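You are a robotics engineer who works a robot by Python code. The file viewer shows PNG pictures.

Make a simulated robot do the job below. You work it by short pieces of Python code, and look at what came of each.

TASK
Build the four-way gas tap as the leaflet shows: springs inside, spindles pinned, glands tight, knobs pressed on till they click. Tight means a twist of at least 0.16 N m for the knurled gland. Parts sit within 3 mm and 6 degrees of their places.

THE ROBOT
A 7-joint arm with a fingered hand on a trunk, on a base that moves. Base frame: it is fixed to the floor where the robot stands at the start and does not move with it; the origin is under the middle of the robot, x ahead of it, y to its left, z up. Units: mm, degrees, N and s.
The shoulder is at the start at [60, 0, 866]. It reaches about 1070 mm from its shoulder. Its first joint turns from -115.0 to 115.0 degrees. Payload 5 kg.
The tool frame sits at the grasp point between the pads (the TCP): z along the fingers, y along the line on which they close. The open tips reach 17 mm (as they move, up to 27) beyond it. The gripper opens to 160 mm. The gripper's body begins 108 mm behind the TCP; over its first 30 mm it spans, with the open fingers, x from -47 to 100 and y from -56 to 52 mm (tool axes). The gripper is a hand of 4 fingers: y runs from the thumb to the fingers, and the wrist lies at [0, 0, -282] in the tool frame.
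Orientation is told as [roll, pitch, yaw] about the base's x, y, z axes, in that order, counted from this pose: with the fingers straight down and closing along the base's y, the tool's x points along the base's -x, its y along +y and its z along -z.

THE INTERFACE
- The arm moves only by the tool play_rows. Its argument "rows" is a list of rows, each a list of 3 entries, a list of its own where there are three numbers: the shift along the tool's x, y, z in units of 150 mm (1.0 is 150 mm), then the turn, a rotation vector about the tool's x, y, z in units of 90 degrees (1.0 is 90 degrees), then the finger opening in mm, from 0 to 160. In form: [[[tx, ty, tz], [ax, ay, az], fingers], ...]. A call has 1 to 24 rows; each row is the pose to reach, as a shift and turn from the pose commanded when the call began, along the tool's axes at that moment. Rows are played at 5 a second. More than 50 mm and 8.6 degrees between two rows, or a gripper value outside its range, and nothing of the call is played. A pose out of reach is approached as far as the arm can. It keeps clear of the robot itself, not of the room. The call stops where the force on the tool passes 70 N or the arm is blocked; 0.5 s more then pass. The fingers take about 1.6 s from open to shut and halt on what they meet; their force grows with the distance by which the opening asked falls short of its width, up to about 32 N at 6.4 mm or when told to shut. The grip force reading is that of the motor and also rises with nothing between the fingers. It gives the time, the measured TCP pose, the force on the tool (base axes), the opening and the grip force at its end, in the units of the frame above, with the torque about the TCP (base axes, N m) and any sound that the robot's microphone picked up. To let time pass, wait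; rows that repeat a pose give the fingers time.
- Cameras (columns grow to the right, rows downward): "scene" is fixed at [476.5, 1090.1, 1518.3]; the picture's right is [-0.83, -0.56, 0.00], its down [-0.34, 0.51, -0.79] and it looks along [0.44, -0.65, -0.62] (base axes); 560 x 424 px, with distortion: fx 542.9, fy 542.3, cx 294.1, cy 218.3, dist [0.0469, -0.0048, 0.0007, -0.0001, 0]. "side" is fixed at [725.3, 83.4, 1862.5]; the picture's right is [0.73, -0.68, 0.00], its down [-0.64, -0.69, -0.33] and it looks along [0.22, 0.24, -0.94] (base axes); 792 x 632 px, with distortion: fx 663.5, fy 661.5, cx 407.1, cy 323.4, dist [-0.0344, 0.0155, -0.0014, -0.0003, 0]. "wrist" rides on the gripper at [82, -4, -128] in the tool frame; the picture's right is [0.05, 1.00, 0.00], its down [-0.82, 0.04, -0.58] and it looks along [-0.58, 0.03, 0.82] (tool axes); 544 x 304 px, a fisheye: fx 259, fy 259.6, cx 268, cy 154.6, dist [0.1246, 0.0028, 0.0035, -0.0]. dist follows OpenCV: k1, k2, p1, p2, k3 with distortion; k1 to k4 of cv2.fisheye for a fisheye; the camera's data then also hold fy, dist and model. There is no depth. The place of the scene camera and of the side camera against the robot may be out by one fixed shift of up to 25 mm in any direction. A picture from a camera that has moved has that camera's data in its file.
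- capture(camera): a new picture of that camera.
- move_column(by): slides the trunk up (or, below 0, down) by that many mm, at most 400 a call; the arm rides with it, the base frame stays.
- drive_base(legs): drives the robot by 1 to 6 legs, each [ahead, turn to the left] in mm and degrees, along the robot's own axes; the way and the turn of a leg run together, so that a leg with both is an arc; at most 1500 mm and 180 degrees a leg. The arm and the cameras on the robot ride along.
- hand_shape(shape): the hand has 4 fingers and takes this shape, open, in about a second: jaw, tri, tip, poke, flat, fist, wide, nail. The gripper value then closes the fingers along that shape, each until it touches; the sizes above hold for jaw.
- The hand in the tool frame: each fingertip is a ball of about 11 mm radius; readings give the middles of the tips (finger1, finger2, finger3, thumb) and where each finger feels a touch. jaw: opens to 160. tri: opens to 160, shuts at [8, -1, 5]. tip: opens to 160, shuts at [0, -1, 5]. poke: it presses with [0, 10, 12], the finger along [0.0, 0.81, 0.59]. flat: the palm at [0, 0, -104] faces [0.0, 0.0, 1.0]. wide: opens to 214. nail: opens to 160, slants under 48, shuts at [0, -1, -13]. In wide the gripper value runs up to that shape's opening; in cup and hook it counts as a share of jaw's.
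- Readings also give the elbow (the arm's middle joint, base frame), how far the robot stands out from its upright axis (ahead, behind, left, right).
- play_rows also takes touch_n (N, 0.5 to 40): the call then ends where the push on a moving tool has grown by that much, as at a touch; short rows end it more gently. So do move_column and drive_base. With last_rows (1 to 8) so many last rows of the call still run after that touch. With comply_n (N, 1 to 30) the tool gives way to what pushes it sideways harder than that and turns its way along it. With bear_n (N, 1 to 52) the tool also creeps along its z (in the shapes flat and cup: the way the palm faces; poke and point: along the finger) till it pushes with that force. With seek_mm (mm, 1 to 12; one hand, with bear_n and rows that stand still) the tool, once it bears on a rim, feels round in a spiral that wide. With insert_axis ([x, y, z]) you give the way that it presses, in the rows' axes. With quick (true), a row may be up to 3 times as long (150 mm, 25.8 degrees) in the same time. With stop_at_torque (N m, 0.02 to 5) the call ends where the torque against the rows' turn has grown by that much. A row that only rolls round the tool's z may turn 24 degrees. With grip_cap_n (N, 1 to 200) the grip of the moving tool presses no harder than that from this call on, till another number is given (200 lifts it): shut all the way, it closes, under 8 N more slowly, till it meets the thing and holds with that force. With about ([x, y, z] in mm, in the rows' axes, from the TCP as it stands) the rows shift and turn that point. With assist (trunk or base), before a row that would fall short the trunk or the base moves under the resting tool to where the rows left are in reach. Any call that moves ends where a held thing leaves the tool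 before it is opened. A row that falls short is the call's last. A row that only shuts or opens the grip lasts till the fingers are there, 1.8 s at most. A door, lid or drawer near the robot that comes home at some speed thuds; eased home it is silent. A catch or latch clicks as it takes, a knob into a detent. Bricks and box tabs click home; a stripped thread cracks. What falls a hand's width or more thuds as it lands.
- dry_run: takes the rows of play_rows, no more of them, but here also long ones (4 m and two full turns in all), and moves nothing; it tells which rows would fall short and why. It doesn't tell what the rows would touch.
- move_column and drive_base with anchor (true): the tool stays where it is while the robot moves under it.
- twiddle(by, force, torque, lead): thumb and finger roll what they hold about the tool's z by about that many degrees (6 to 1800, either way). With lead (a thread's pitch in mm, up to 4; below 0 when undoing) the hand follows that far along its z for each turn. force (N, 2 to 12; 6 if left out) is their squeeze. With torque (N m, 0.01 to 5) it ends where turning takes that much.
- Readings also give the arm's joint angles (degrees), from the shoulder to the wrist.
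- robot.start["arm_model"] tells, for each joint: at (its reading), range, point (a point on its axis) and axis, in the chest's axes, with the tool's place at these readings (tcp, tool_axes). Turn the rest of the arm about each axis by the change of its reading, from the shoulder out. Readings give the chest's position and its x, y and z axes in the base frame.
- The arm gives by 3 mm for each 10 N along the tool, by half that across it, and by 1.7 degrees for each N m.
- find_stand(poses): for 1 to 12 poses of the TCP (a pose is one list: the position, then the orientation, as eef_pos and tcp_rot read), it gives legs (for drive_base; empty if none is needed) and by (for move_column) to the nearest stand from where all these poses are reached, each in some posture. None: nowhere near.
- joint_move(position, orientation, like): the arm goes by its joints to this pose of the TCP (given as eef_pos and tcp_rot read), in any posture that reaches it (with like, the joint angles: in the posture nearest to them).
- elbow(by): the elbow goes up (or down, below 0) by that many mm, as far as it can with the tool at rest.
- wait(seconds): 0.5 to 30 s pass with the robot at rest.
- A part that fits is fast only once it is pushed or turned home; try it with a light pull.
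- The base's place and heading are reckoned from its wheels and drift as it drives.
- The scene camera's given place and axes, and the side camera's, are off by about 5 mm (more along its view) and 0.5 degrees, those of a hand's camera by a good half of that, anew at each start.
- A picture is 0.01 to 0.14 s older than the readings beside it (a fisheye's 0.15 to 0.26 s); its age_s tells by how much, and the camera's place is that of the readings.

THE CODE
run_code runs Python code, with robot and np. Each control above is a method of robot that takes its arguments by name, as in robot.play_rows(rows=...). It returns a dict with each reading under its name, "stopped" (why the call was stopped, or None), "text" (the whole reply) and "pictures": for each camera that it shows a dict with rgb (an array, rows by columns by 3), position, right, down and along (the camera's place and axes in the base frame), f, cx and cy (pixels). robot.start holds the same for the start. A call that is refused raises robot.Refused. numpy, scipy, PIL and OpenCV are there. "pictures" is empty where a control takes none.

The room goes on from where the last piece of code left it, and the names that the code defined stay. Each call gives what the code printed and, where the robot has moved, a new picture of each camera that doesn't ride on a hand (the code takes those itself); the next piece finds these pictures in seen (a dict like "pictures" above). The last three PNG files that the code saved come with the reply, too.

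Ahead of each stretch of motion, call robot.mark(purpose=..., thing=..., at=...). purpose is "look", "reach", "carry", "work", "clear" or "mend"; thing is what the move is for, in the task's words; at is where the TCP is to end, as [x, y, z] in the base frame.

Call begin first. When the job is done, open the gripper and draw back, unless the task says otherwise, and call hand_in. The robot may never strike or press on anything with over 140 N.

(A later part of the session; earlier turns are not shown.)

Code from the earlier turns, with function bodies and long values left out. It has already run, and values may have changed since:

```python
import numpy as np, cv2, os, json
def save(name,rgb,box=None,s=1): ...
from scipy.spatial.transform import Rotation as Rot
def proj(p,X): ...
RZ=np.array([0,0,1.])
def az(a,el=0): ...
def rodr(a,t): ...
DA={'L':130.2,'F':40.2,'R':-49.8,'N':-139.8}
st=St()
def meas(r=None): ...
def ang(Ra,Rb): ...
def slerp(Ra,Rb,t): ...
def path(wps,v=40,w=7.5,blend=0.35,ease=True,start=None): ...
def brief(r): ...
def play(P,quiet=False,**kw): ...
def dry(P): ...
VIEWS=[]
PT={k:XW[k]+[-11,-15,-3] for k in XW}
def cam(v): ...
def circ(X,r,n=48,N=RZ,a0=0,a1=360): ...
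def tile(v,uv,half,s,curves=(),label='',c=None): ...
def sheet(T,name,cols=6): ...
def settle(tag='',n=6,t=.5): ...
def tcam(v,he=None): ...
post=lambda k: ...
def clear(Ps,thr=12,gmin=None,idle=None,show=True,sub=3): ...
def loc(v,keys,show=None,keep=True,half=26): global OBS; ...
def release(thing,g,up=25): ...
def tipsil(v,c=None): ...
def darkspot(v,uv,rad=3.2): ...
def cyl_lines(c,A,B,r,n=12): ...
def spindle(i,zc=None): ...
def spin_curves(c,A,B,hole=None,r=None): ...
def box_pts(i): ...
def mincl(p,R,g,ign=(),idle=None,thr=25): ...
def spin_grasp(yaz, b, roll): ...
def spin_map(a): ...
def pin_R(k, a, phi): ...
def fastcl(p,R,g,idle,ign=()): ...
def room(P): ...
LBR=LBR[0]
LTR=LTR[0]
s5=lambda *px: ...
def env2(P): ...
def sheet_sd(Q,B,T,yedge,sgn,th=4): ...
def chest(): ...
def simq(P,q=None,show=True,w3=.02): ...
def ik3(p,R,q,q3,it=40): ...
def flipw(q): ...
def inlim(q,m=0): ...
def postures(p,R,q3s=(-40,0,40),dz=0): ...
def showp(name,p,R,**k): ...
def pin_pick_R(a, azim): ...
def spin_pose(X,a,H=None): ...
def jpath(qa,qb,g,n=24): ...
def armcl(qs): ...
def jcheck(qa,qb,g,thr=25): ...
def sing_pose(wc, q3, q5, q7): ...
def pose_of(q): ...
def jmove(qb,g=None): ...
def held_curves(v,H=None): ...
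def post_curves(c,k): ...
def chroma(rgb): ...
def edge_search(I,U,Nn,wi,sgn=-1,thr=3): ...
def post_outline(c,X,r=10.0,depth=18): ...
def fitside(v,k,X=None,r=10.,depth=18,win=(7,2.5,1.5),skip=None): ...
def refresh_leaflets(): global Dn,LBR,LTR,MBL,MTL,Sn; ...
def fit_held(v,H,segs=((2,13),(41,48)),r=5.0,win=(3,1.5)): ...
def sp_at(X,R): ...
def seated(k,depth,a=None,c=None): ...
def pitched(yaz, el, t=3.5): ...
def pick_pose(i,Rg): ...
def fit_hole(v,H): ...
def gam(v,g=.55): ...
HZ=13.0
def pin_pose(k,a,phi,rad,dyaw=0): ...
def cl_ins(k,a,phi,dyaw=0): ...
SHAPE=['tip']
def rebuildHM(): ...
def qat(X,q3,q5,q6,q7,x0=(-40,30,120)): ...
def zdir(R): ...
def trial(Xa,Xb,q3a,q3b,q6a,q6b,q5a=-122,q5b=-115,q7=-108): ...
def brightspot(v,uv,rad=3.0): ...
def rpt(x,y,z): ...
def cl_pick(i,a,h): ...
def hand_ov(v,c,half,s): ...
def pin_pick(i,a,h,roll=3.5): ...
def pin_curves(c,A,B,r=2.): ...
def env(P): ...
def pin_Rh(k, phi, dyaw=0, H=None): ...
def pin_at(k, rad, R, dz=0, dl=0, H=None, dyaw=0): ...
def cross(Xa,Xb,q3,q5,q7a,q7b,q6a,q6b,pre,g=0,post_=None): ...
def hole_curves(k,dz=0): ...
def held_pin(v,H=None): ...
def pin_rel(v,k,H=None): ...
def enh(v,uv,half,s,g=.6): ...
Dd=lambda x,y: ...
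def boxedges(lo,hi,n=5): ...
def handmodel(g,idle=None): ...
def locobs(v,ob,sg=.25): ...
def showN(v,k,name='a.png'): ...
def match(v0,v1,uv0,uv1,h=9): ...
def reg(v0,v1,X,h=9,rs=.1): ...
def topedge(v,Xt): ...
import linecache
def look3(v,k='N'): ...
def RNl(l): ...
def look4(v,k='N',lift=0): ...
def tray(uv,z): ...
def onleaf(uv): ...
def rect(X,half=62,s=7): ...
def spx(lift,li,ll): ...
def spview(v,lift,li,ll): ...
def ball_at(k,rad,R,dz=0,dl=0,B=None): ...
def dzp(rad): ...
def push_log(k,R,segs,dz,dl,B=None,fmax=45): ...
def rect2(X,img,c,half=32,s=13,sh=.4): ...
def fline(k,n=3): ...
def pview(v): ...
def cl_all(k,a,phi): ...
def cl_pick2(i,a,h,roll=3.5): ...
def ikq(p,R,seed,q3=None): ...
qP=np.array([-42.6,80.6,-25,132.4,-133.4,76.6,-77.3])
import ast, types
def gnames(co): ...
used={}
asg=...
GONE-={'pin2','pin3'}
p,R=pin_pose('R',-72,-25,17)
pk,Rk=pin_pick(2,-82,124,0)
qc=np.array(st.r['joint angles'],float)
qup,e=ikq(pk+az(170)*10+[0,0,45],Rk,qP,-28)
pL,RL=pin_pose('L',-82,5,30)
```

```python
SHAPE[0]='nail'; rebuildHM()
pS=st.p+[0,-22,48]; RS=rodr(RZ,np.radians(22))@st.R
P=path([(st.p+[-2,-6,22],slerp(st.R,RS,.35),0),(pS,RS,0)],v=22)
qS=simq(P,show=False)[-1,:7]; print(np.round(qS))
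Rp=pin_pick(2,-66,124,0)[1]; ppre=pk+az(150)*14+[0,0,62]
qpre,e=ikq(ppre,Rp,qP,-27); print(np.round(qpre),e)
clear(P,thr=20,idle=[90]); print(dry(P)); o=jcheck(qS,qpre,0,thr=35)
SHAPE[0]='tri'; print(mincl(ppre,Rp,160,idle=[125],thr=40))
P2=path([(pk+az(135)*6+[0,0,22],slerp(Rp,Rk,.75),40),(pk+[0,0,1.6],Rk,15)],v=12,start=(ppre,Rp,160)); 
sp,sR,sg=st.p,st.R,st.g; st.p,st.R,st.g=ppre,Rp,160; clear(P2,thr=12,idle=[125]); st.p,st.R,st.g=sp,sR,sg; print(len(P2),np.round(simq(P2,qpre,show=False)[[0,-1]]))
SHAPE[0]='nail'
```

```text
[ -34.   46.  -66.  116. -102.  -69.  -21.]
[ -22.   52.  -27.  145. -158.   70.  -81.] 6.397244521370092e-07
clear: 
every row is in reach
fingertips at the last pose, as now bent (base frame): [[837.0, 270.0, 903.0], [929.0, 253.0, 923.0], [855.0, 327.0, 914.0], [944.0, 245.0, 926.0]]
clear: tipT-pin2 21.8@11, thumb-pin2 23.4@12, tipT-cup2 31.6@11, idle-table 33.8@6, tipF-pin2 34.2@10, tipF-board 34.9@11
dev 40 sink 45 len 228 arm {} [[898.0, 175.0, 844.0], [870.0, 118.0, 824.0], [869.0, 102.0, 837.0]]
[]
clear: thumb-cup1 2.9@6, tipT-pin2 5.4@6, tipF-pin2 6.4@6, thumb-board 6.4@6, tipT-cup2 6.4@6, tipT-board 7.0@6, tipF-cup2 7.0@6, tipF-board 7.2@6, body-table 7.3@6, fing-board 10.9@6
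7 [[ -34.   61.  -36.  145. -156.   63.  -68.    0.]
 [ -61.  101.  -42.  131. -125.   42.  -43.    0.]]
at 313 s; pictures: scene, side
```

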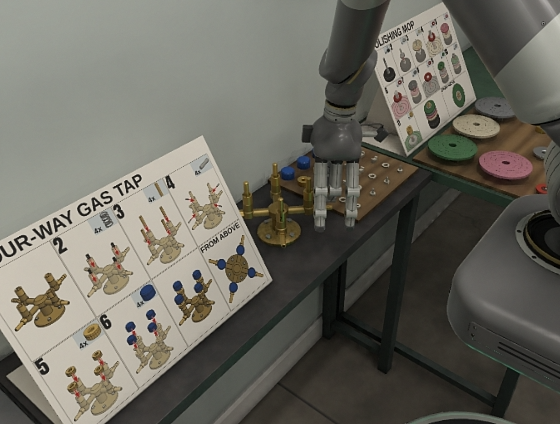

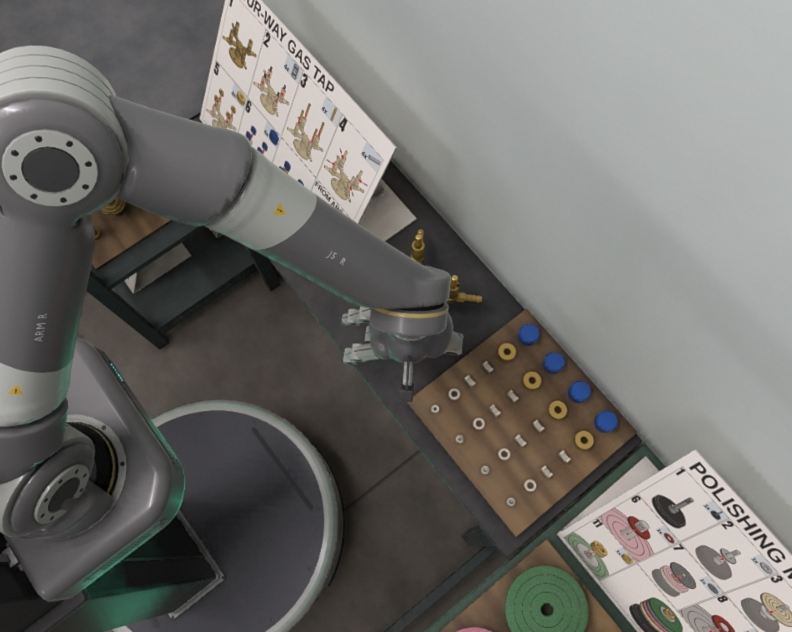

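```python
for X_,q3_,q5_,q6_,q7_ in(((915,225,915),-38,-135,-28,-35),((905,205,915),-35,-140,-26,-50),((915,225,925),-38,-135,-28,-35)):
    qS=qat(X_,q3_,q5_,q6_,q7_); pS,RS=pose_of(qS); print('--',np.round(qS),zdir(RS),round(ang(st.R,RS)))
    P=path([(st.p+[-2,-8,26],slerp(st.R,RS,.3),0),(pS,RS,0)],v=24); clear(P,thr=25,idle=[90]); print(len(P),dry(P)[:30])
    jcheck(qS,qpre,0,thr=35)
```

```text
-- [ -16.   22.  -38.  129. -135.  -28.  -35.] [163.  76.] 38
clear: tipF-postN 20.1@0, tipF-nozN 23.9@0, tipT-postN 24.2@0, fing-postN 24.9@0
7 every row is in reach
fingerti
clear: idle-table 25.3@11
dev 31 sink 22 len 133 arm {} [[910.0, 184.0, 869.0], [901.0, 150.0, 848.0], [892.0, 133.0, 851.0]]
-- [ -11.   21.  -35.  129. -140.  -26.  -50.] [156.  76.] 53
clear: tipF-postN 19.9@0, tipF-nozN 23.3@0, tipT-postN 24.0@0, fing-postN 24.8@0
9 every row is in reach
fingerti
clear: idle-table 30.1@12
dev 31 sink 23 len 120 arm {} [[906.0, 173.0, 869.0], [900.0, 147.0, 847.0], [892.0, 132.0, 849.0]]
-- [ -15.   20.  -38.  130. -135.  -28.  -35.] [166.  75.] 37
clear: tipF-postN 20.1@0, tipF-nozN 23.9@0, tipT-postN 24.2@0, fing-postN 24.9@0
7 every row is in reach
fingerti
clear: idle-table 26.9@11
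dev 28 sink 18 len 134 arm {} [[910.0, 184.0, 876.0], [901.0, 150.0, 853.0], [892.0, 132.0, 853.0]]
at 313 s; pictures: scene, side
```

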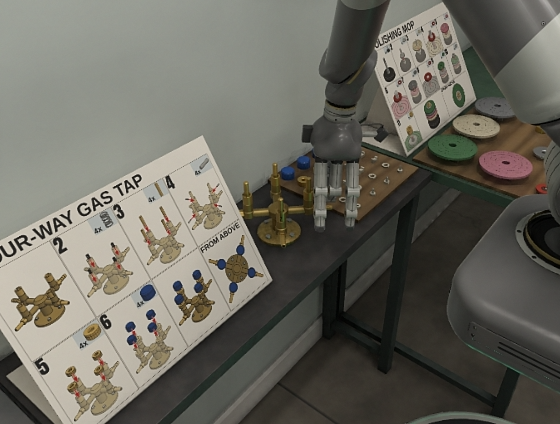

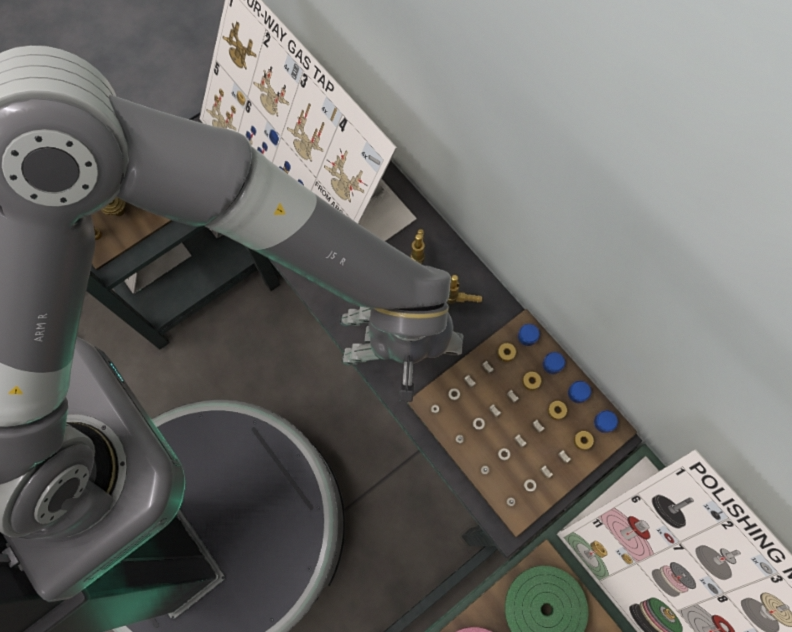

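```python
robot.mark(purpose='reach',thing='pin 2',at=[float(x) for x in pk])
r=play(P)
assert not r['stopped']
o=jcheck(np.array(r['joint angles'],float),qpre,0,thr=30)
if not o or o[0][1][0]>15:
    r=jmove(qpre)
    if not r['stopped']:
        r=robot.hand_shape(shape='tri'); st.r=r; st.g=160; SHAPE[0]='tri'; rebuildHM(); brief(r)
        P2=path([(pk+az(135)*6+[0,0,22],slerp(Rp,Rk,.75),35),(pk+[0,0,1.6],Rk,15)],v=9); clear(P2,thr=10,idle=[125]); print(len(P2),dry(P2))
```

```text
err [ 0.46  1.92 -0.29] 0.14
clock: 314.4 | eef_pos: [915.5, 226.9, 924.7] | tcp_rot: [-14.7, -0.2, 74.8] | force: [0.1, 0.2, -1.1] | moment: [0.01, -0.01, -0.02] | grip_width: 0.1 | finger_force: 15.2 | fingertips: [[30.1, 94.7, 3.9], [0.7, 5.8, -12.2], [-30.0, 105.6, 0.3], [0.2, -11.1, -15.3]] | joint angles: [-20.3, 21.7, -43.7, 129.6, -129.2, -29.7, -39.0] | joints allow a turn about the tool's z of: [220.0, -160.0]
clear: 
dev 20 sink 14 len 131 arm {} [[906.0, 179.0, 877.0], [896.0, 143.0, 857.0], [889.0, 127.0, 857.0]]
jmove err [ 0.69 -0.16 -1.11] 0.27
clock: 318.1 | eef_pos: [883.5, 133.4, 867.6] | tcp_rot: [0.6, 66.1, 124.5] | force: [0.3, 0.0, 0.2] | moment: [0.01, -0.03, 0.01] | grip_width: 0.1 | finger_force: 14.8 | fingertips: [[30.1, 94.7, 3.9], [0.7, 5.8, -12.2], [-30.0, 105.6, 0.3], [0.2, -11.1, -15.3]] | joint angles: [-22.7, 52.6, -27.1, 145.2, -157.7, 69.6, -81.6]
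clock: 319.0 | eef_pos: [883.6, 133.7, 867.7] | tcp_rot: [0.5, 66.1, 124.5] | force: [0.6, -0.7, 0.4] | moment: [0.02, 0.04, 0.01] | grip_width: 158.8 | finger_force: 0.0 | fingertips: [[30.6, 90.5, 6.1], [-0.2, 81.4, 9.3], [-30.2, 115.2, -7.4], [-0.6, -87.4, 5.5]] | joint angles: [-22.7, 52.6, -27.1, 145.2, -157.7, 69.5, -81.5]
clear: thumb-cup1 2.9@8, tipT-pin2 5.4@8, tipF-pin2 6.4@8, thumb-board 6.4@8, tipT-cup2 6.4@8, tipT-board 7.0@8, tipF-cup2 7.0@8, tipF-board 7.2@8, body-table 7.3@8
9 every row is in reach
fingertips at the last pose, as now bent (base frame): [[825.0, 67.0, 837.0], [833.0, 74.0, 807.0], [792.0, 71.0, 780.0], [971.0, 171.0, 807.0]]
at 319 s; pictures: scene, side
```

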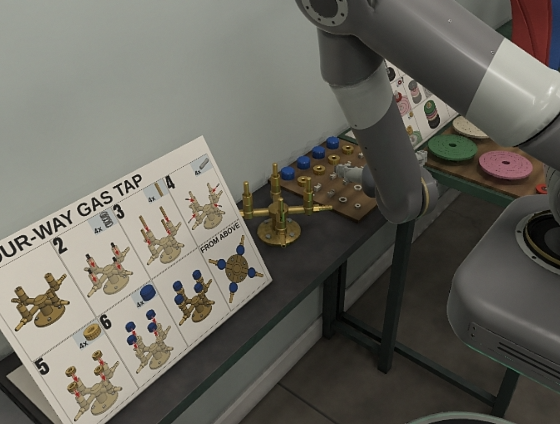

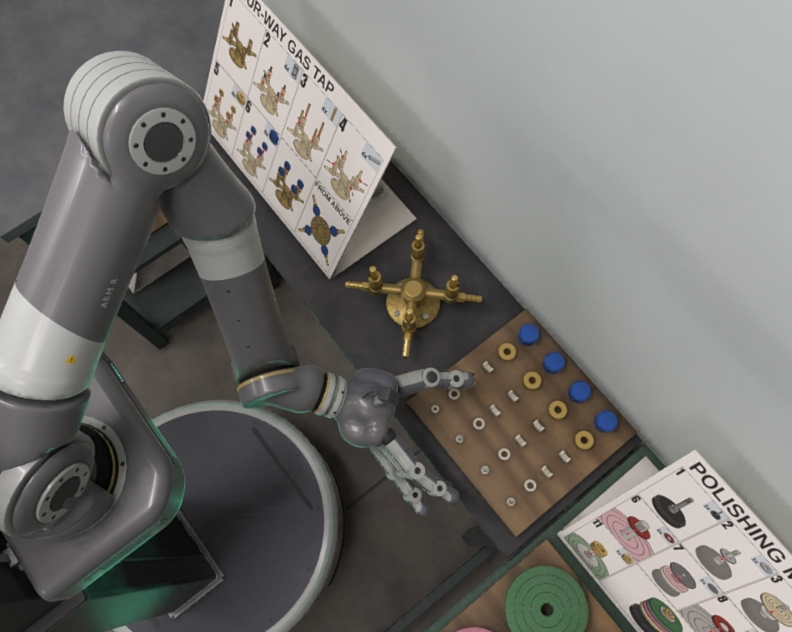

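```python
P2=path([(pk+az(135)*4+[0,0,14],Rk,15)],v=9); P2=[(p,R,15) for p,R,g in P2]
r=play(P2)
VB1=settle('hovP2',n=8); brief(st.r); save('w.png',gam(VB1,.8)['rgb'],s=2.5)
p,R=loc(VB1,['pinh2','pinh3','sph3','sph4'],'l.png',keep=False)
q=PT['pinh2']; print('pin top in tool',R.T@(q+[0,0,12]-p))
```

```text
err [-0.1  -0.24  0.85] 0.23
clock: 320.9 | eef_pos: [891.9, 129.0, 821.5] | tcp_rot: [1.3, 81.9, 125.2] | force: [-0.6, 0.5, 0.3] | moment: [0.0, -0.01, -0.01] | grip_width: 52.8 | finger_force: 0.0 | fingertips: [[30.2, 30.2, 6.3], [-0.1, 28.5, 6.4], [-31.1, 121.5, -11.3], [-0.2, -46.4, 3.9]] | joint angles: [-26.4, 75.6, -22.5, 133.3, -146.4, 87.5, -81.2] | joints allow a turn about the tool's z of: [270.0, -130.0]
clock: 321.5 | eef_pos: [891.9, 129.0, 821.6] | tcp_rot: [1.3, 81.9, 125.2] | force: [0.1, 0.3, -0.4] | mean force: [0.36, -0.25, -0.3] | moment: [0.01, -0.03, 0.0] | grip_width: 21.6 | finger_force: 6.3 | fingertips: [[29.7, 17.4, 6.1], [0.4, 18.4, 5.3], [-31.1, 121.5, -11.3], [-0.1, -26.4, 3.8]] | joint angles: [-26.4, 75.6, -22.5, 133.4, -146.4, 87.4, -81.1]
loc hovP2 dv [ 0.36 -0.22 -0.45  0.01 -0.01 -0.04] true-cmd [-0.23  0.72  0.02] [-0.01  0.21 -0.06] res [-0.   -0.1  -0.21  0.15  0.12  0.04  0.06 -0.06] [('pinh2', np.float64(6.37), 44), ('pinh3', np.float64(6.26), 39), ('sph3', np.float64(9.22), 48), ('sph4', np.float64(9.1), 0)]
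pin top in tool [-12.22  -1.91  11.04]
at 322 s; pictures: scene, side, w.png, l.png
```

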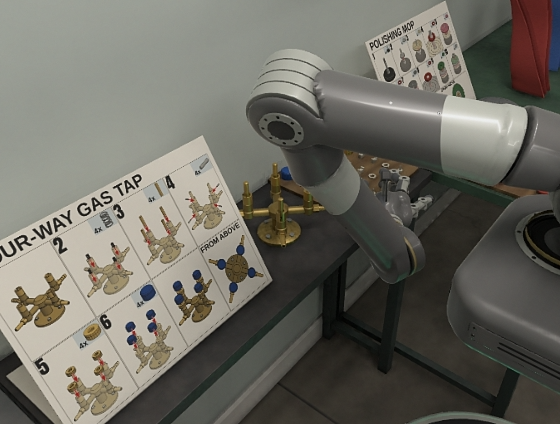

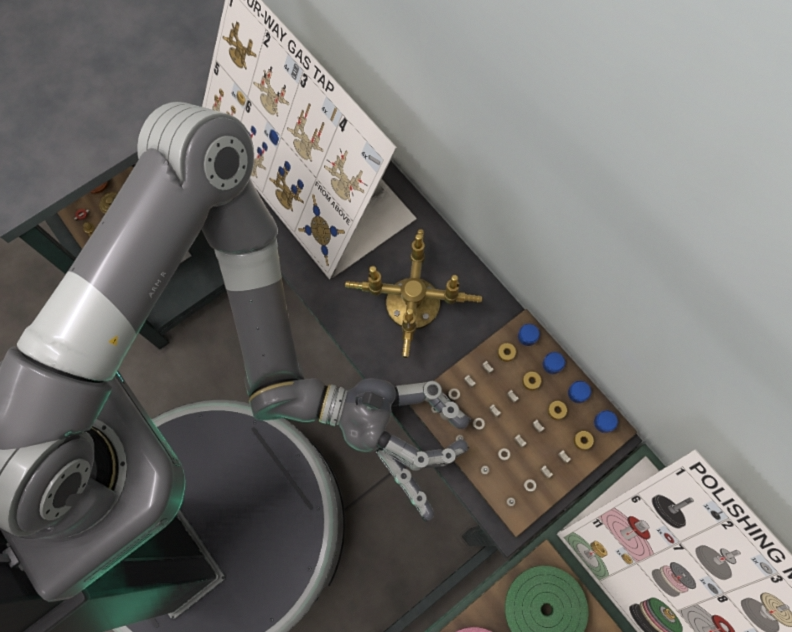

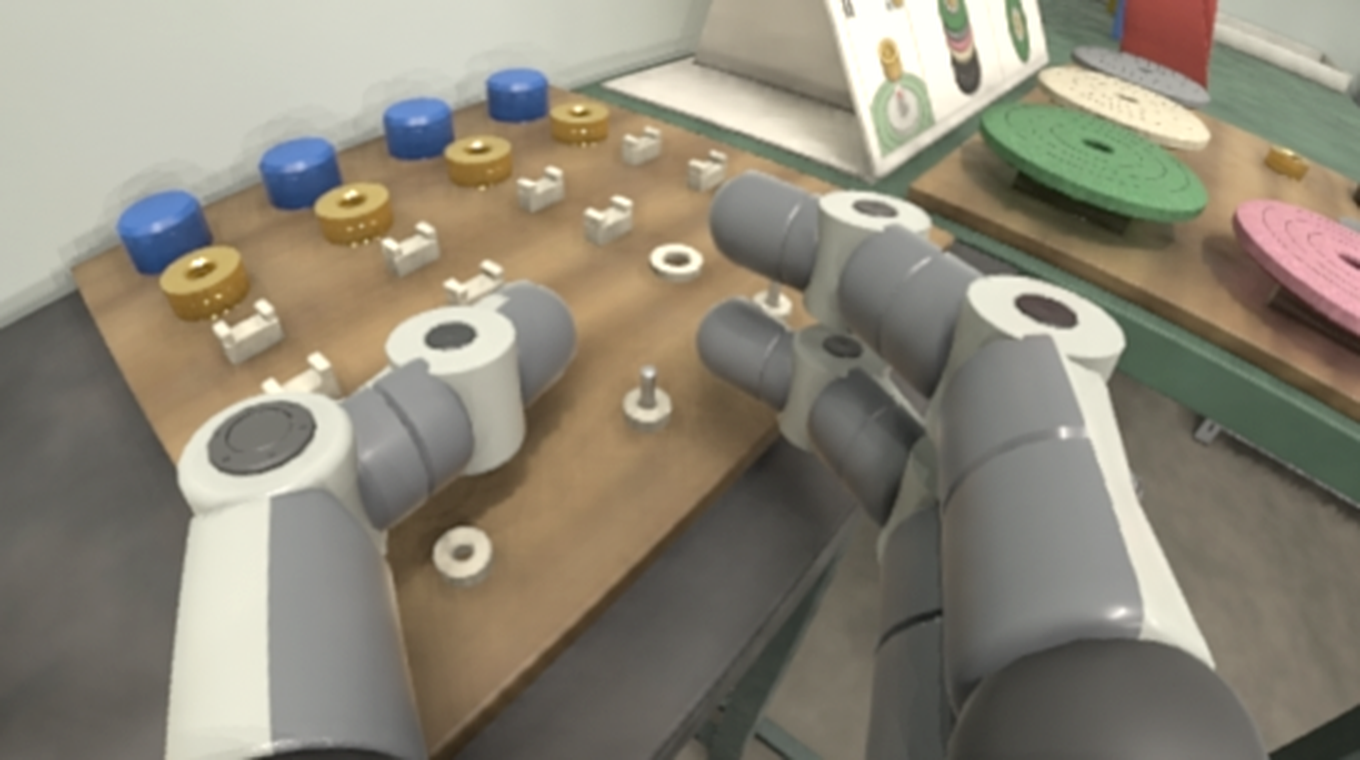

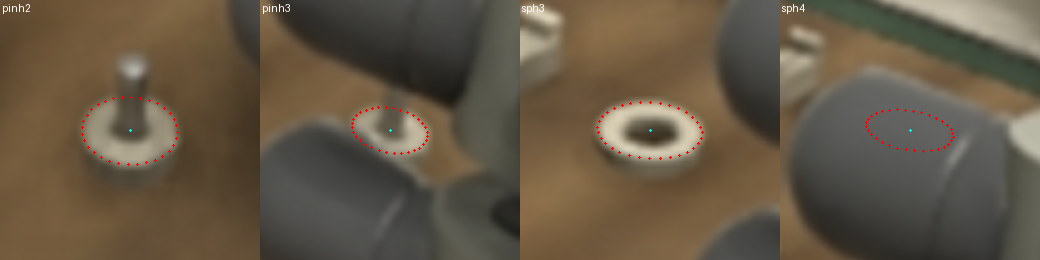

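```python
pg=pk-np.array([-.23,.72,0])+[0,0,.3]
r=play(path([(pg,Rk,13)],v=5),touch_n=3)
VB2=settle('atP2',n=12); brief(st.r)
p,R=loc(VB2,['pinh2','sph3','gl1','gl2','gl3','gl4'],'l.png',keep=False)
print('pin top in tool',R.T@(q+[0,0,12]-p))
def pinview(v,q):
    tc=cam(v); u0=proj(tc,q+[0,0,6])[0]
    return [tile(v,u0,26,11,pin_curves(tc,q,q+[0,0,12])+[circ(q,6.3,24)]+[np.concatenate(tipsil(v))],c=tc),tile(gam(v),u0,26,11,[],c=tc)]
sheet(pinview(VB2,q)+pinview(VIEWS[51],PT['pinh1'])[:1],'t.png',3)
```

```text
err [-0.25  0.81  0.05] 0.2
clock: 323.1 | eef_pos: [894.8, 126.5, 807.0] | tcp_rot: [1.2, 81.9, 125.2] | force: [0.2, 0.2, -0.5] | moment: [0.03, 0.0, -0.02] | grip_width: 13.5 | finger_force: 0.0 | fingertips: [[29.7, 16.9, 5.5], [0.2, 16.4, 5.9], [-29.6, 125.3, -15.0], [0.6, -19.2, 3.9]] | joint angles: [-25.8, 77.7, -22.3, 131.2, -146.1, 87.3, -81.0] | joints allow a turn about the tool's z of: [270.0, -120.0]
clock: 323.6 | eef_pos: [894.8, 126.5, 807.1] | tcp_rot: [1.3, 81.9, 125.2] | force: [0.5, -0.2, 0.4] | mean force: [-0.04, -0.2, 0.17] | moment: [-0.01, 0.0, 0.01] | grip_width: 13.4 | finger_force: 0.1 | fingertips: [[29.6, 17.3, 5.7], [-0.3, 17.2, 5.7], [-29.6, 125.3, -15.0], [0.1, -20.1, 3.3]] | joint angles: [-25.8, 77.7, -22.3, 131.2, -146.1, 87.3, -81.0]
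loc atP2 dv [-0.19 -0.39 -0.2   0.02 -0.   -0.01] true-cmd [-0.13  0.89 -0.43] [-0.02  0.24 -0.1 ] res [ 0.09  0.02 -0.19 -0.02  0.05  0.   -0.05 -0.03 -0.03 -0.07  0.11  0.11] [('pinh2', np.float64(6.41), 44), ('sph3', np.float64(9.41), 34), ('gl1', np.float64(14.36), 48), ('gl2', np.float64(14.45), 47), ('gl3', np.float64(14.33), 45), ('gl4', np.float64(14.74), 46)]
pin top in tool [ 1.15 -1.12  4.52]
at 324 s; pictures: scene, side, l.png, t.png
```

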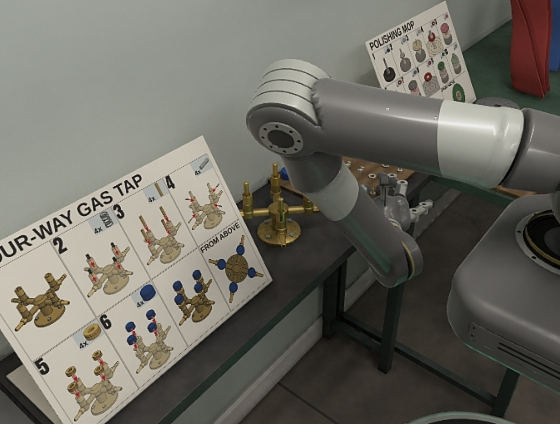

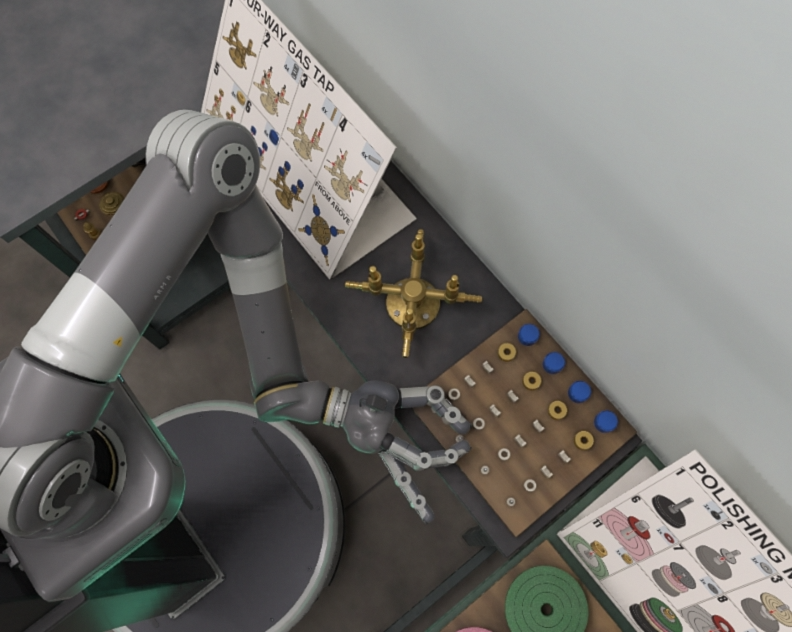

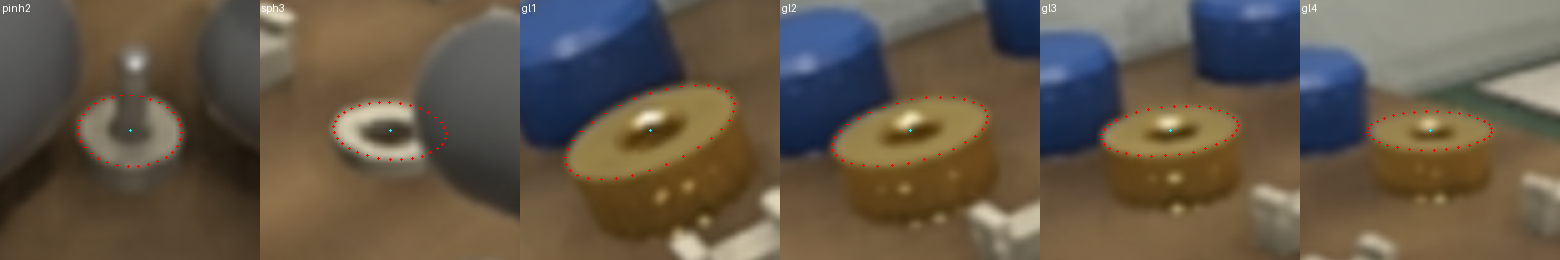

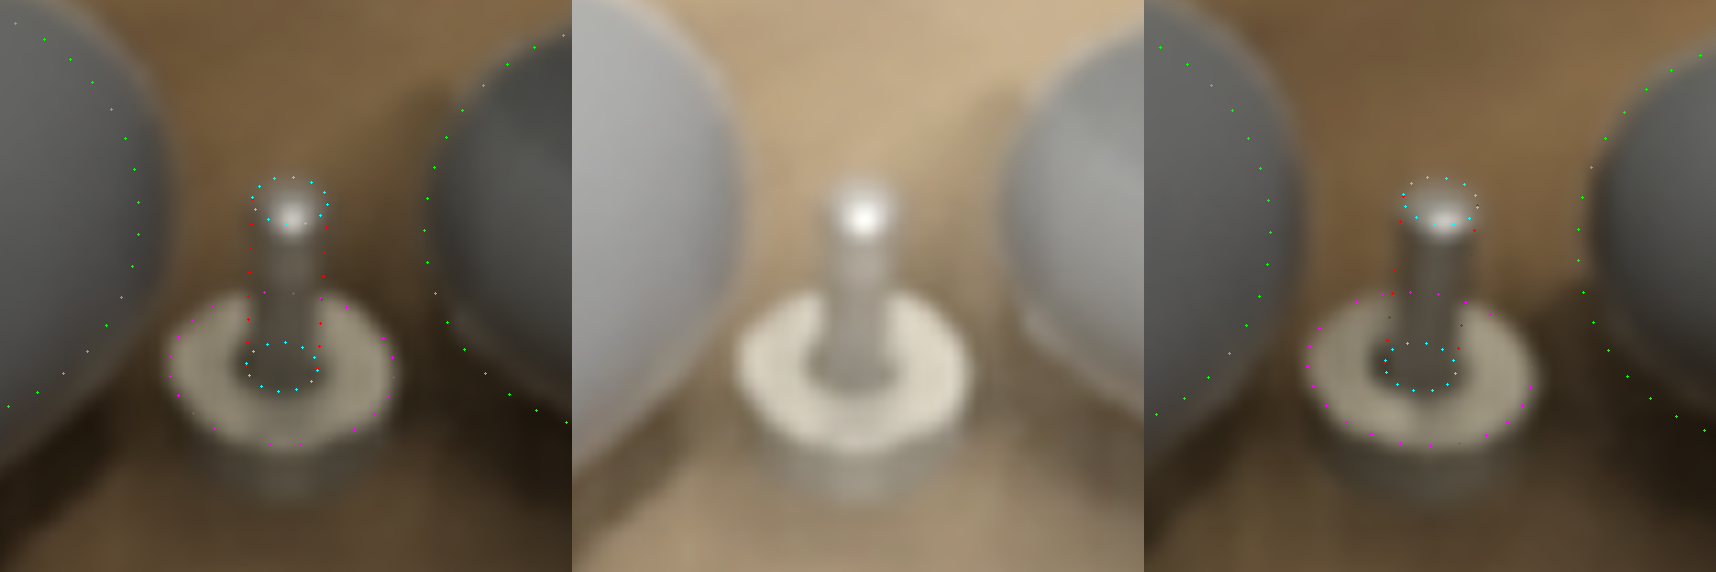

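```python
r=play([(st.p,st.R,0),(st.p,st.R,0)],grip_cap_n=7.5)
VB3=settle('gripP2',n=10); brief(st.r)
p,R=loc(VB3,['pinh2','gl1','gl2','gl3','gl4'],None,keep=False); print('pin top in tool',R.T@(q+[0,0,12]-p))
sheet(pinview(VB3,q)+pinview(VIEWS[52],PT['pinh1'])[1:],'t.png',3)
```

```text
err [-0.05  0.81  0.15] 0.2
clock: 324.9 | eef_pos: [895.0, 126.5, 807.1] | tcp_rot: [1.2, 81.9, 125.2] | force: [1.4, 0.3, -0.3] | mean force: [0.16, -0.08, 0.0] | moment: [0.0, 0.0, 0.05] | grip_width: 0.0 | finger_force: 7.9 | fingertips: [[30.2, 4.8, 4.0], [-0.4, 10.2, 7.4], [-29.9, 116.2, -8.0], [-0.2, -12.5, 2.4]] | touch: [-, [-0.1, 3.0, 5.2], -, [-0.6, -2.5, 4.4]] | joint angles: [-25.8, 77.7, -22.3, 131.2, -146.1, 87.3, -81.0] | joints allow a turn about the tool's z of: [270.0, -120.0]
clock: 325.4 | eef_pos: [895.0, 126.5, 807.1] | tcp_rot: [1.2, 81.9, 125.1] | force: [0.9, -0.1, -0.4] | mean force: [0.63, 0.23, -0.07] | moment: [-0.02, -0.03, -0.01] | grip_width: 0.0 | finger_force: 7.2 | fingertips: [[29.7, 3.5, 4.2], [-0.4, 10.2, 7.4], [-30.0, 103.5, -0.4], [-0.2, -12.5, 2.4]] | touch: [-, [0.3, 1.7, 4.7], -, [-1.0, -2.6, 3.7]] | joint angles: [-25.8, 77.7, -22.3, 131.2, -146.1, 87.3, -81.0]
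loc gripP2 dv [-0.03 -0.34 -0.04 -0.    0.04 -0.  ] true-cmd [ 0.2   0.95 -0.27] [-0.04  0.26 -0.1 ] res [-0.01 -0.05 -0.01  0.06 -0.02 -0.01  0.04 -0.02  0.02  0.03] [('pinh2', np.float64(6.37), 24), ('gl1', np.float64(14.35), 48), ('gl2', np.float64(14.37), 48), ('gl3', np.float64(14.37), 45), ('gl4', np.float64(14.56), 48)]
pin top in tool [ 0.96 -0.83  4.41]
at 325 s; pictures: scene, side, t.png
```

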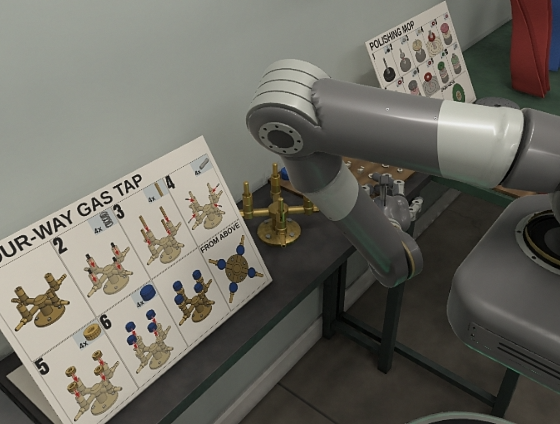

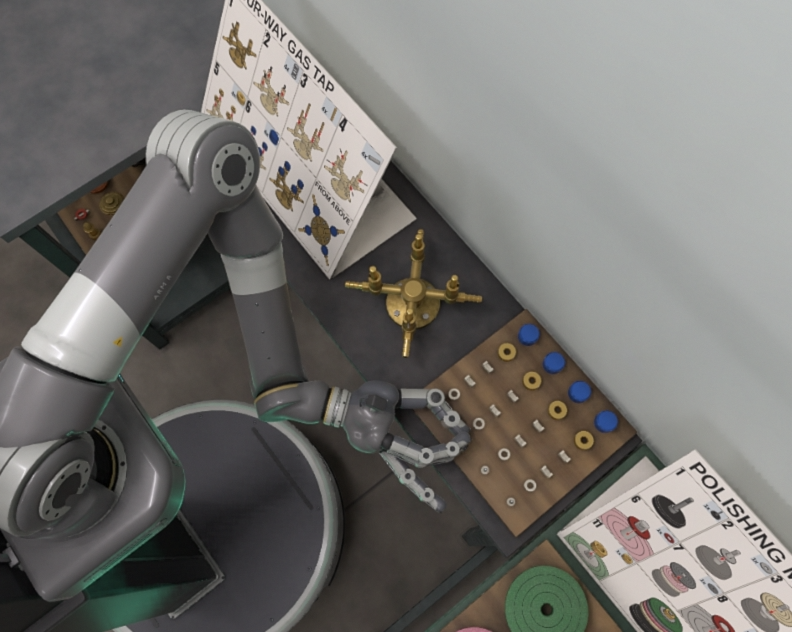

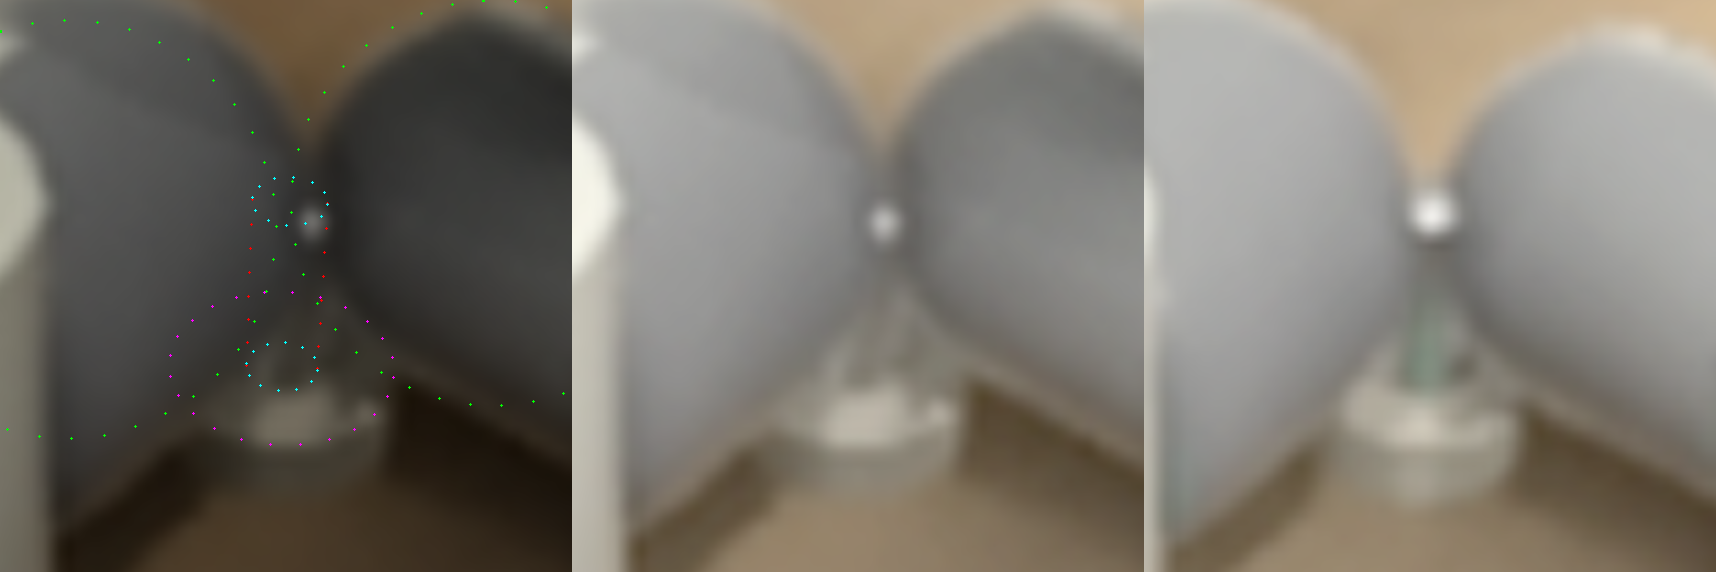

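```python
robot.mark(purpose='carry',thing='pin 2',at=[float(x) for x in post('L')-[0,0,HZ]+az(DA['L'])*17])
r=play([(st.p+[0,0,1.5],st.R,0),(st.p+[0,0,3.6],st.R,0)],quiet=True)
VB4=settle('lift2a',n=10); print(st.r['touch'],st.r['fingertips'],st.r['finger_force'])
VB5=settle('lift2b',n=10,t=1); print(st.r['touch'],st.r['fingertips'],st.r['finger_force'])
tt=tcam(VB5); u0=proj(tt,[-7,-1,6])[0]
HP={'tip':np.array([-16.,-.5,7.0]),'dir':np.array([-.99,-.01,.14])}; A_=HP['tip']; B_=A_-HP['dir']*17
sheet([tile(gam(v),u0,22,10,[],v['tag'],c=tt) for v in(VB3,VB4,VB5,VIEWS[53])],'t.png',4)
```

```text
[None, [0.0, 1.7, 4.7], None, [-1.4, -1.9, 3.7]] [[29.7, 3.5, 4.2], [0.1, 10.4, 6.9], [-29.6, 98.5, 4.4], [-0.2, -12.5, 2.4]] 7.4
[None, [0.6, 2.1, 4.5], None, [-0.9, -2.6, 3.9]] [[29.7, 3.5, 4.2], [0.1, 10.4, 6.9], [-29.6, 98.5, 4.4], [-0.2, -12.5, 2.4]] 7.4
at 328 s; pictures: scene, side, t.png
```

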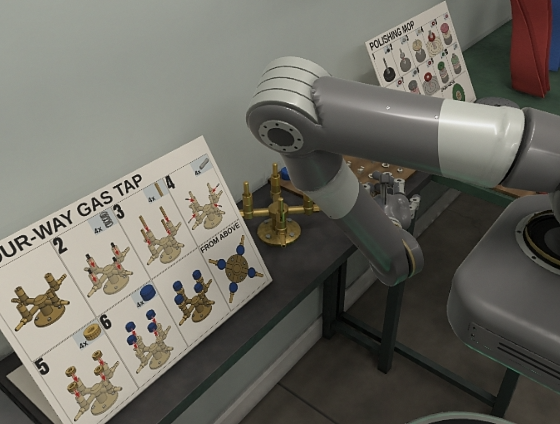

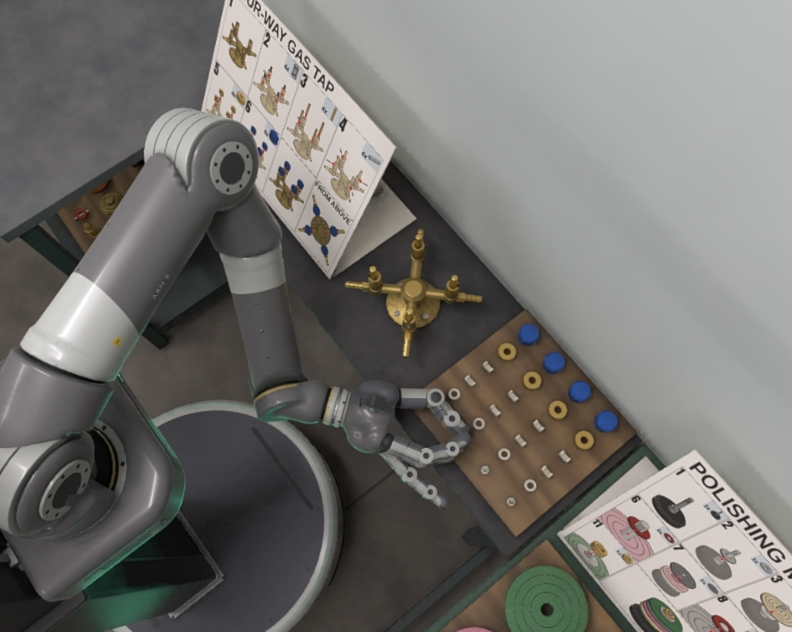

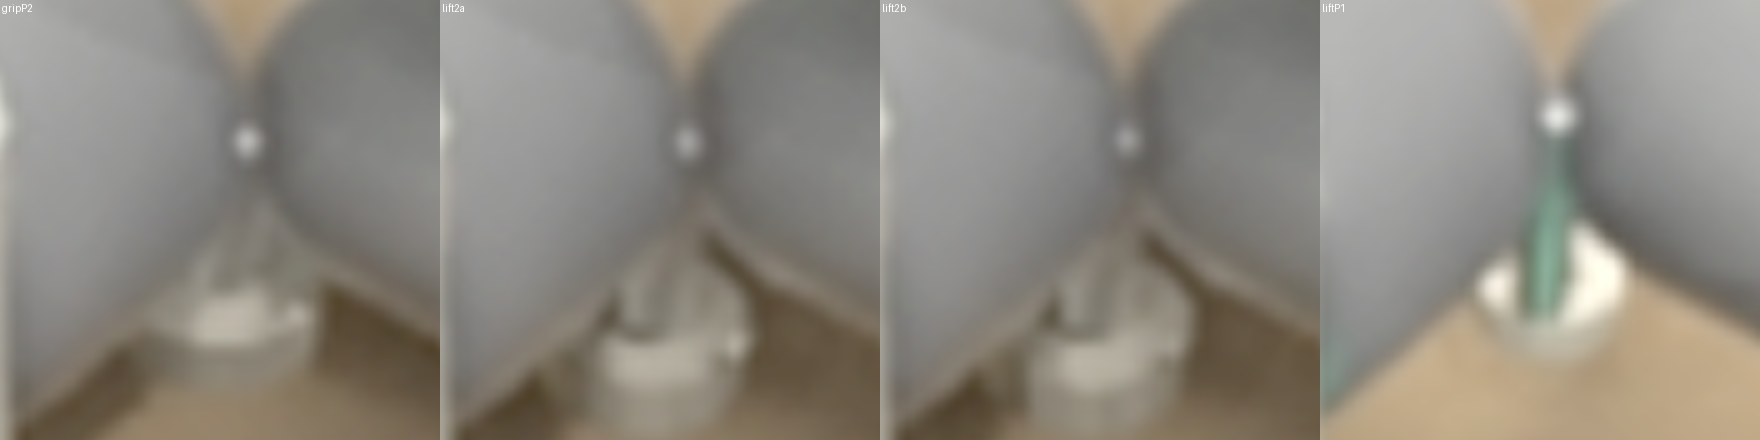

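```python
def qpath(keys,n=60):
    # keys: list of (X,q3,q5,q6,q7); smooth interpolation, returns poses resampled to the row limits
    from scipy.interpolate import PchipInterpolator
    K=np.array([np.r_[k[0],k[1:]] for k in keys],float)
    d=np.maximum(np.linalg.norm(np.diff(K[:,:3],axis=0),axis=1)/30,np.abs(np.diff(K[:,4:],axis=0)).max(1)/8); s=np.r_[0,np.cumsum(d)]
    f=PchipInterpolator(s,K); x0=np.array(st.r['joint angles'],float)[[0,1,3]]; Q=[]
    for t in np.linspace(0,s[-1],n):
        k=f(t); q_=qat(k[:3],*k[3:],x0=x0); x0=q_[[0,1,3]]; Q.append(q_)
    return np.array(Q)
def resample(Ps,g,v=32,w=7.6):
    return path([(p,R,g) for p,R in Ps],v=v,w=w,blend=.01)
GONE.add('pin2')
qc=np.array(st.r['joint angles'],float)
pL,RL=pin_pose('L',-82,4,28.5); dL=az(DA['L']); tL=np.cross(RZ,dL)
qL,e=ikq(pL,RL,[-43,33,-40,121,20,35,-69],-35); print(np.round(qL),e)
pL1=pL+tL*22+dL*2+[0,0,22]; RL1=rodr(RZ,np.radians(-12))@RL; qL1,e=ikq(pL1,RL1,qL,-35); print(np.round(qL1),e,tL)
def key(q_): return (pose_of(q_)[0],q_[2],q_[4],q_[5],q_[6])
Q=qpath([(st.p+[0,0,6],qc[2],*qc[4:]),(st.p+[-8,0,40],-23,-140,80,-80),((850,190,905),-28,-80,58,-76),((860,320,930),-33,-15,42,-66),key(qL1),key(qL)])
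print(np.round(Q[::6]).astype(int)); print([zdir(pose_of(q_)[1]).tolist() for q_ in Q[::6]])
P=resample([pose_of(q_) for q_ in Q],0); print(len(P)); clear(P,thr=25,gmin=3,idle=[90]); print(armcl(Q)); print(dry(P))
```

```text
[-39.  29. -35. 125.  22.  29. -69.] 1.7712860061732823e-07
[-39.  24. -35. 128.  11.  30. -49.] 7.796028241393607e-07 [-0.77 -0.64  0.  ]
[[ -26   76  -22  132 -146   87  -81]
 [ -29   64  -24  136 -132   75  -79]
 [ -34   60  -25  135 -114   68  -78]
 [ -38   53  -27  132  -94   62  -77]
 [ -37   43  -28  129  -74   56  -75]
 [ -34   32  -30  128  -55   52  -73]
 [ -32   23  -31  128  -36   48  -71]
 [ -31   17  -33  130  -18   43  -67]
 [ -35   19  -34  130    0   35  -56]
 [ -39   25  -35  127   14   30  -50]]
[[124.0, 8.0], [113.0, 10.0], [104.0, 11.0], [95.0, 16.0], [85.0, 29.0], [78.0, 45.0], [74.0, 62.0], [77.0, 77.0], [121.0, 83.0], [149.0, 81.0]]
29
clear: idle-postL -13.2@23, tipF-postL 6.7@26, fing-postL 8.2@25, idle-leaflet 8.6@28, idle-table 8.8@0, tipT-cup2 9.6@0, tipT-postL 9.9@28, tipF-cup2 10.3@0, thumb-cup1 10.5@0, box-table 13.0@0, body-table 13.3@0, thumb-board 14.2@0, tipF-board 14.6@0, tipT-board 14.6@0, fing-board 16.1@0, f1-nozL 16.6@28, fing-leaflet 18.0@28, tipT-nozL 18.0@28, tipF-nozL 18.3@28, thumb-postL 18.3@28, thumb-table 19.8@0, fing-table 20.2@0, tipF-table 20.3@0, tipT-table 20.3@0, thumb-cup2 20.8@0, f1-leaflet 21.0@28, tipT-cup1 21.5@0
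{}
would fall short: row 21, 22, 23, 24 (row 21: joint 4 at its end (1 is at the shoulder); short by 12.0 mm and 150.0 degrees; another posture of the arm reaches the last pose; with assist the robot looks for a place from which the rows are in reach)
fingertips at the last pose, as now bent (base frame): [[932.0, 440.0, 868.0], [956.0, 422.0, 870.0], [1041.0, 455.0, 883.0], [938.0, 407.0, 872.0]]
at 328 s; pictures: scene, side
```

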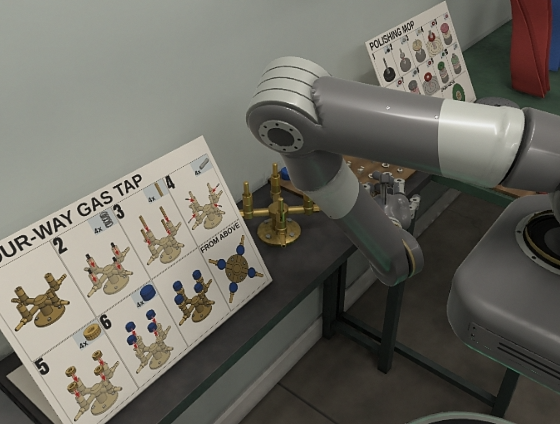

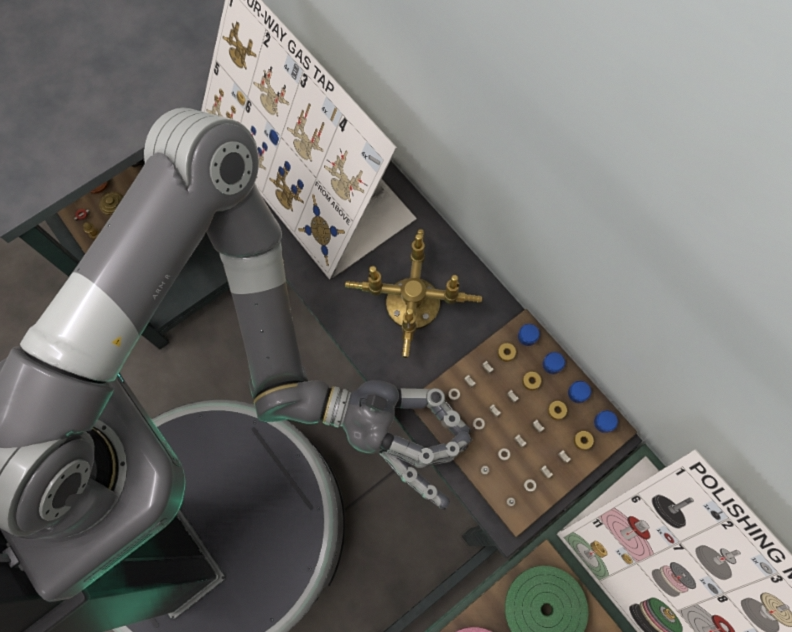

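```python
def torows(P,p0,R0_):
    out=[]; prev=np.zeros(3)
    for p,R,g in P:
        v=Rot.from_matrix(R0_.T@R).as_rotvec(); a_=np.linalg.norm(v)
        if a_>1e-6:
            v=min([v*(1+2*np.pi*k/a_) for k in(-1,0,1)],key=lambda w:np.linalg.norm(w-prev))
        prev=v; out.append([(R0_.T@(p-p0)/150).tolist(),(np.degrees(v)/90).tolist(),float(g)])
    return out
pL1=pL+tL*14+[0,0,42]; RL1=rodr(RZ,np.radians(-8))@RL; qL1,e=ikq(pL1,RL1,qL,-35)
Q=qpath([(st.p+[0,0,6],qc[2],*qc[4:]),(st.p+[-8,0,40],-23,-140,80,-80),((850,190,910),-28,-85,58,-76),((875,335,948),-33,-20,42,-66),key(qL1),key(qL)])
P=resample([pose_of(q_) for q_ in Q],0); print(len(P)); clear(P,thr=16,gmin=3,idle=[90]); print(armcl(Q)); print(dry(P)); print(np.round(Q[::6]).astype(int))
```

```text
29
clear: idle-postL 6.3@22, tipF-postL 8.4@27, idle-leaflet 8.6@28, idle-table 8.7@0, tipT-cup2 9.5@0, tipT-postL 9.9@28, tipF-cup2 10.2@0, thumb-cup1 10.3@0, box-table 13.0@0, body-table 13.1@0, thumb-board 14.0@0, tipF-board 14.5@0, tipT-board 14.5@0
{}
every row is in reach
fingertips at the last pose, as now bent (base frame): [[932.0, 440.0, 868.0], [956.0, 422.0, 870.0], [1041.0, 455.0, 883.0], [938.0, 407.0, 872.0]]
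[[ -26   76  -22  132 -146   87  -81]
 [ -28   64  -24  136 -133   76  -79]
 [ -34   59  -25  136 -116   68  -78]
 [ -38   52  -27  134  -97   61  -77]
 [ -38   41  -29  132  -78   56  -75]
 [ -37   30  -30  130  -61   52  -73]
 [ -35   20  -31  130  -43   48  -71]
 [ -34   15  -33  130  -25   43  -67]
 [ -37   16  -34  129   -7   38  -58]
 [ -39   23  -35  126   10   33  -52]]
at 328 s; pictures: scene, side
```

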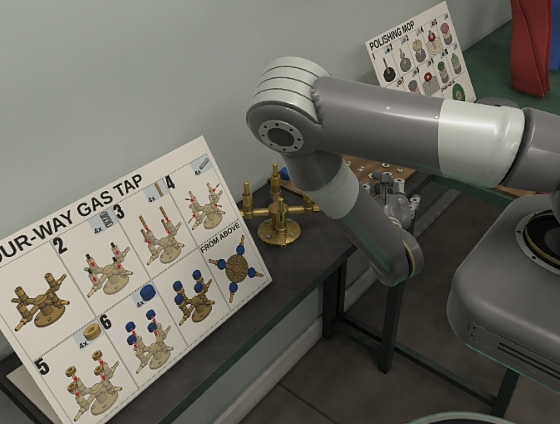

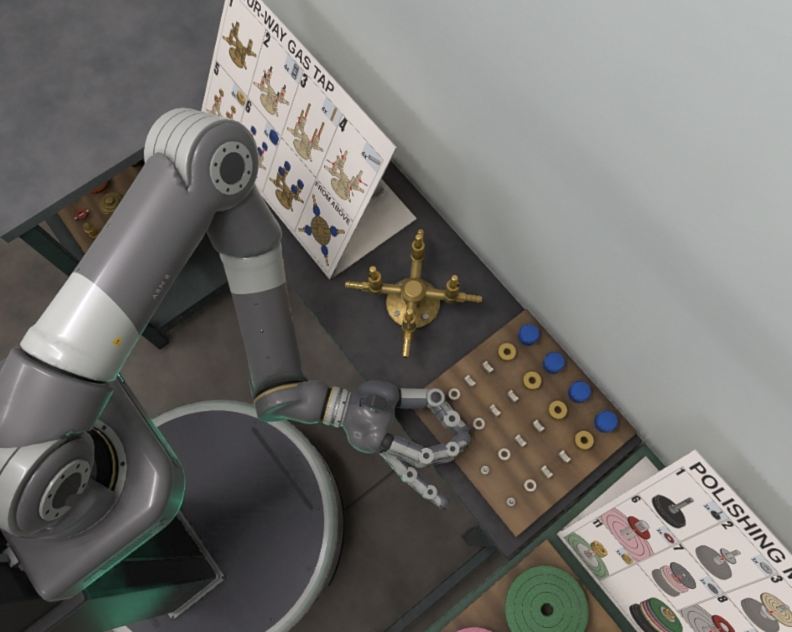

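```python
pL1=pL+tL*8+[0,0,44]; RL1=rodr(RZ,np.radians(-8))@RL; qL1,e=ikq(pL1,RL1,qL,-35)
Q=qpath([(st.p+[0,0,6],qc[2],*qc[4:]),(st.p+[-8,0,40],-23,-140,80,-80),((850,190,912),-28,-85,58,-76),((885,355,955),-33,-20,42,-64),key(qL1)])
P=[(st.p+[0,0,4],st.R,0)]+path([(*pose_of(q_),0) for q_ in Q],v=36,w=8.4,blend=.01,start=(st.p+[0,0,4],st.R,0)); print(len(P)); o=clear(P,thr=16,gmin=3,idle=[90]); d=dry(P); print(d)
if 'every row' in d and o[0][1][0]>7:
    r=play(P)
    VB6=settle('overL',n=14); save('w.png',gam(VB6,.8)['rgb'],s=2.5)
    sheet([tile(gam(VB6,.7),u0,22,14,pin_curves(tt,A_,B_),c=tt),tile(gam(VB6,.7),u0,22,14,[],c=tt),tile(gam(VIEWS[54],.7),u0,22,14,[],c=tt)],'t.png',3)
```

```text
25
clear: tipT-cup2 6.0@0, thumb-cup1 6.2@0, tipF-cup2 6.7@0, idle-table 7.5@0, body-table 10.0@0, thumb-board 10.0@0, tipT-board 10.6@0, tipF-postL 10.6@24, tipF-board 10.9@0, fing-board 12.4@0, box-table 13.4@1, idle-postL 14.5@19, thumb-table 15.7@0
every row is in reach
fingertips at the last pose, as now bent (base frame): [[929.0, 437.0, 912.0], [951.0, 415.0, 914.0], [1040.0, 436.0, 927.0], [931.0, 403.0, 916.0]]
at 328 s; pictures: scene, side
```

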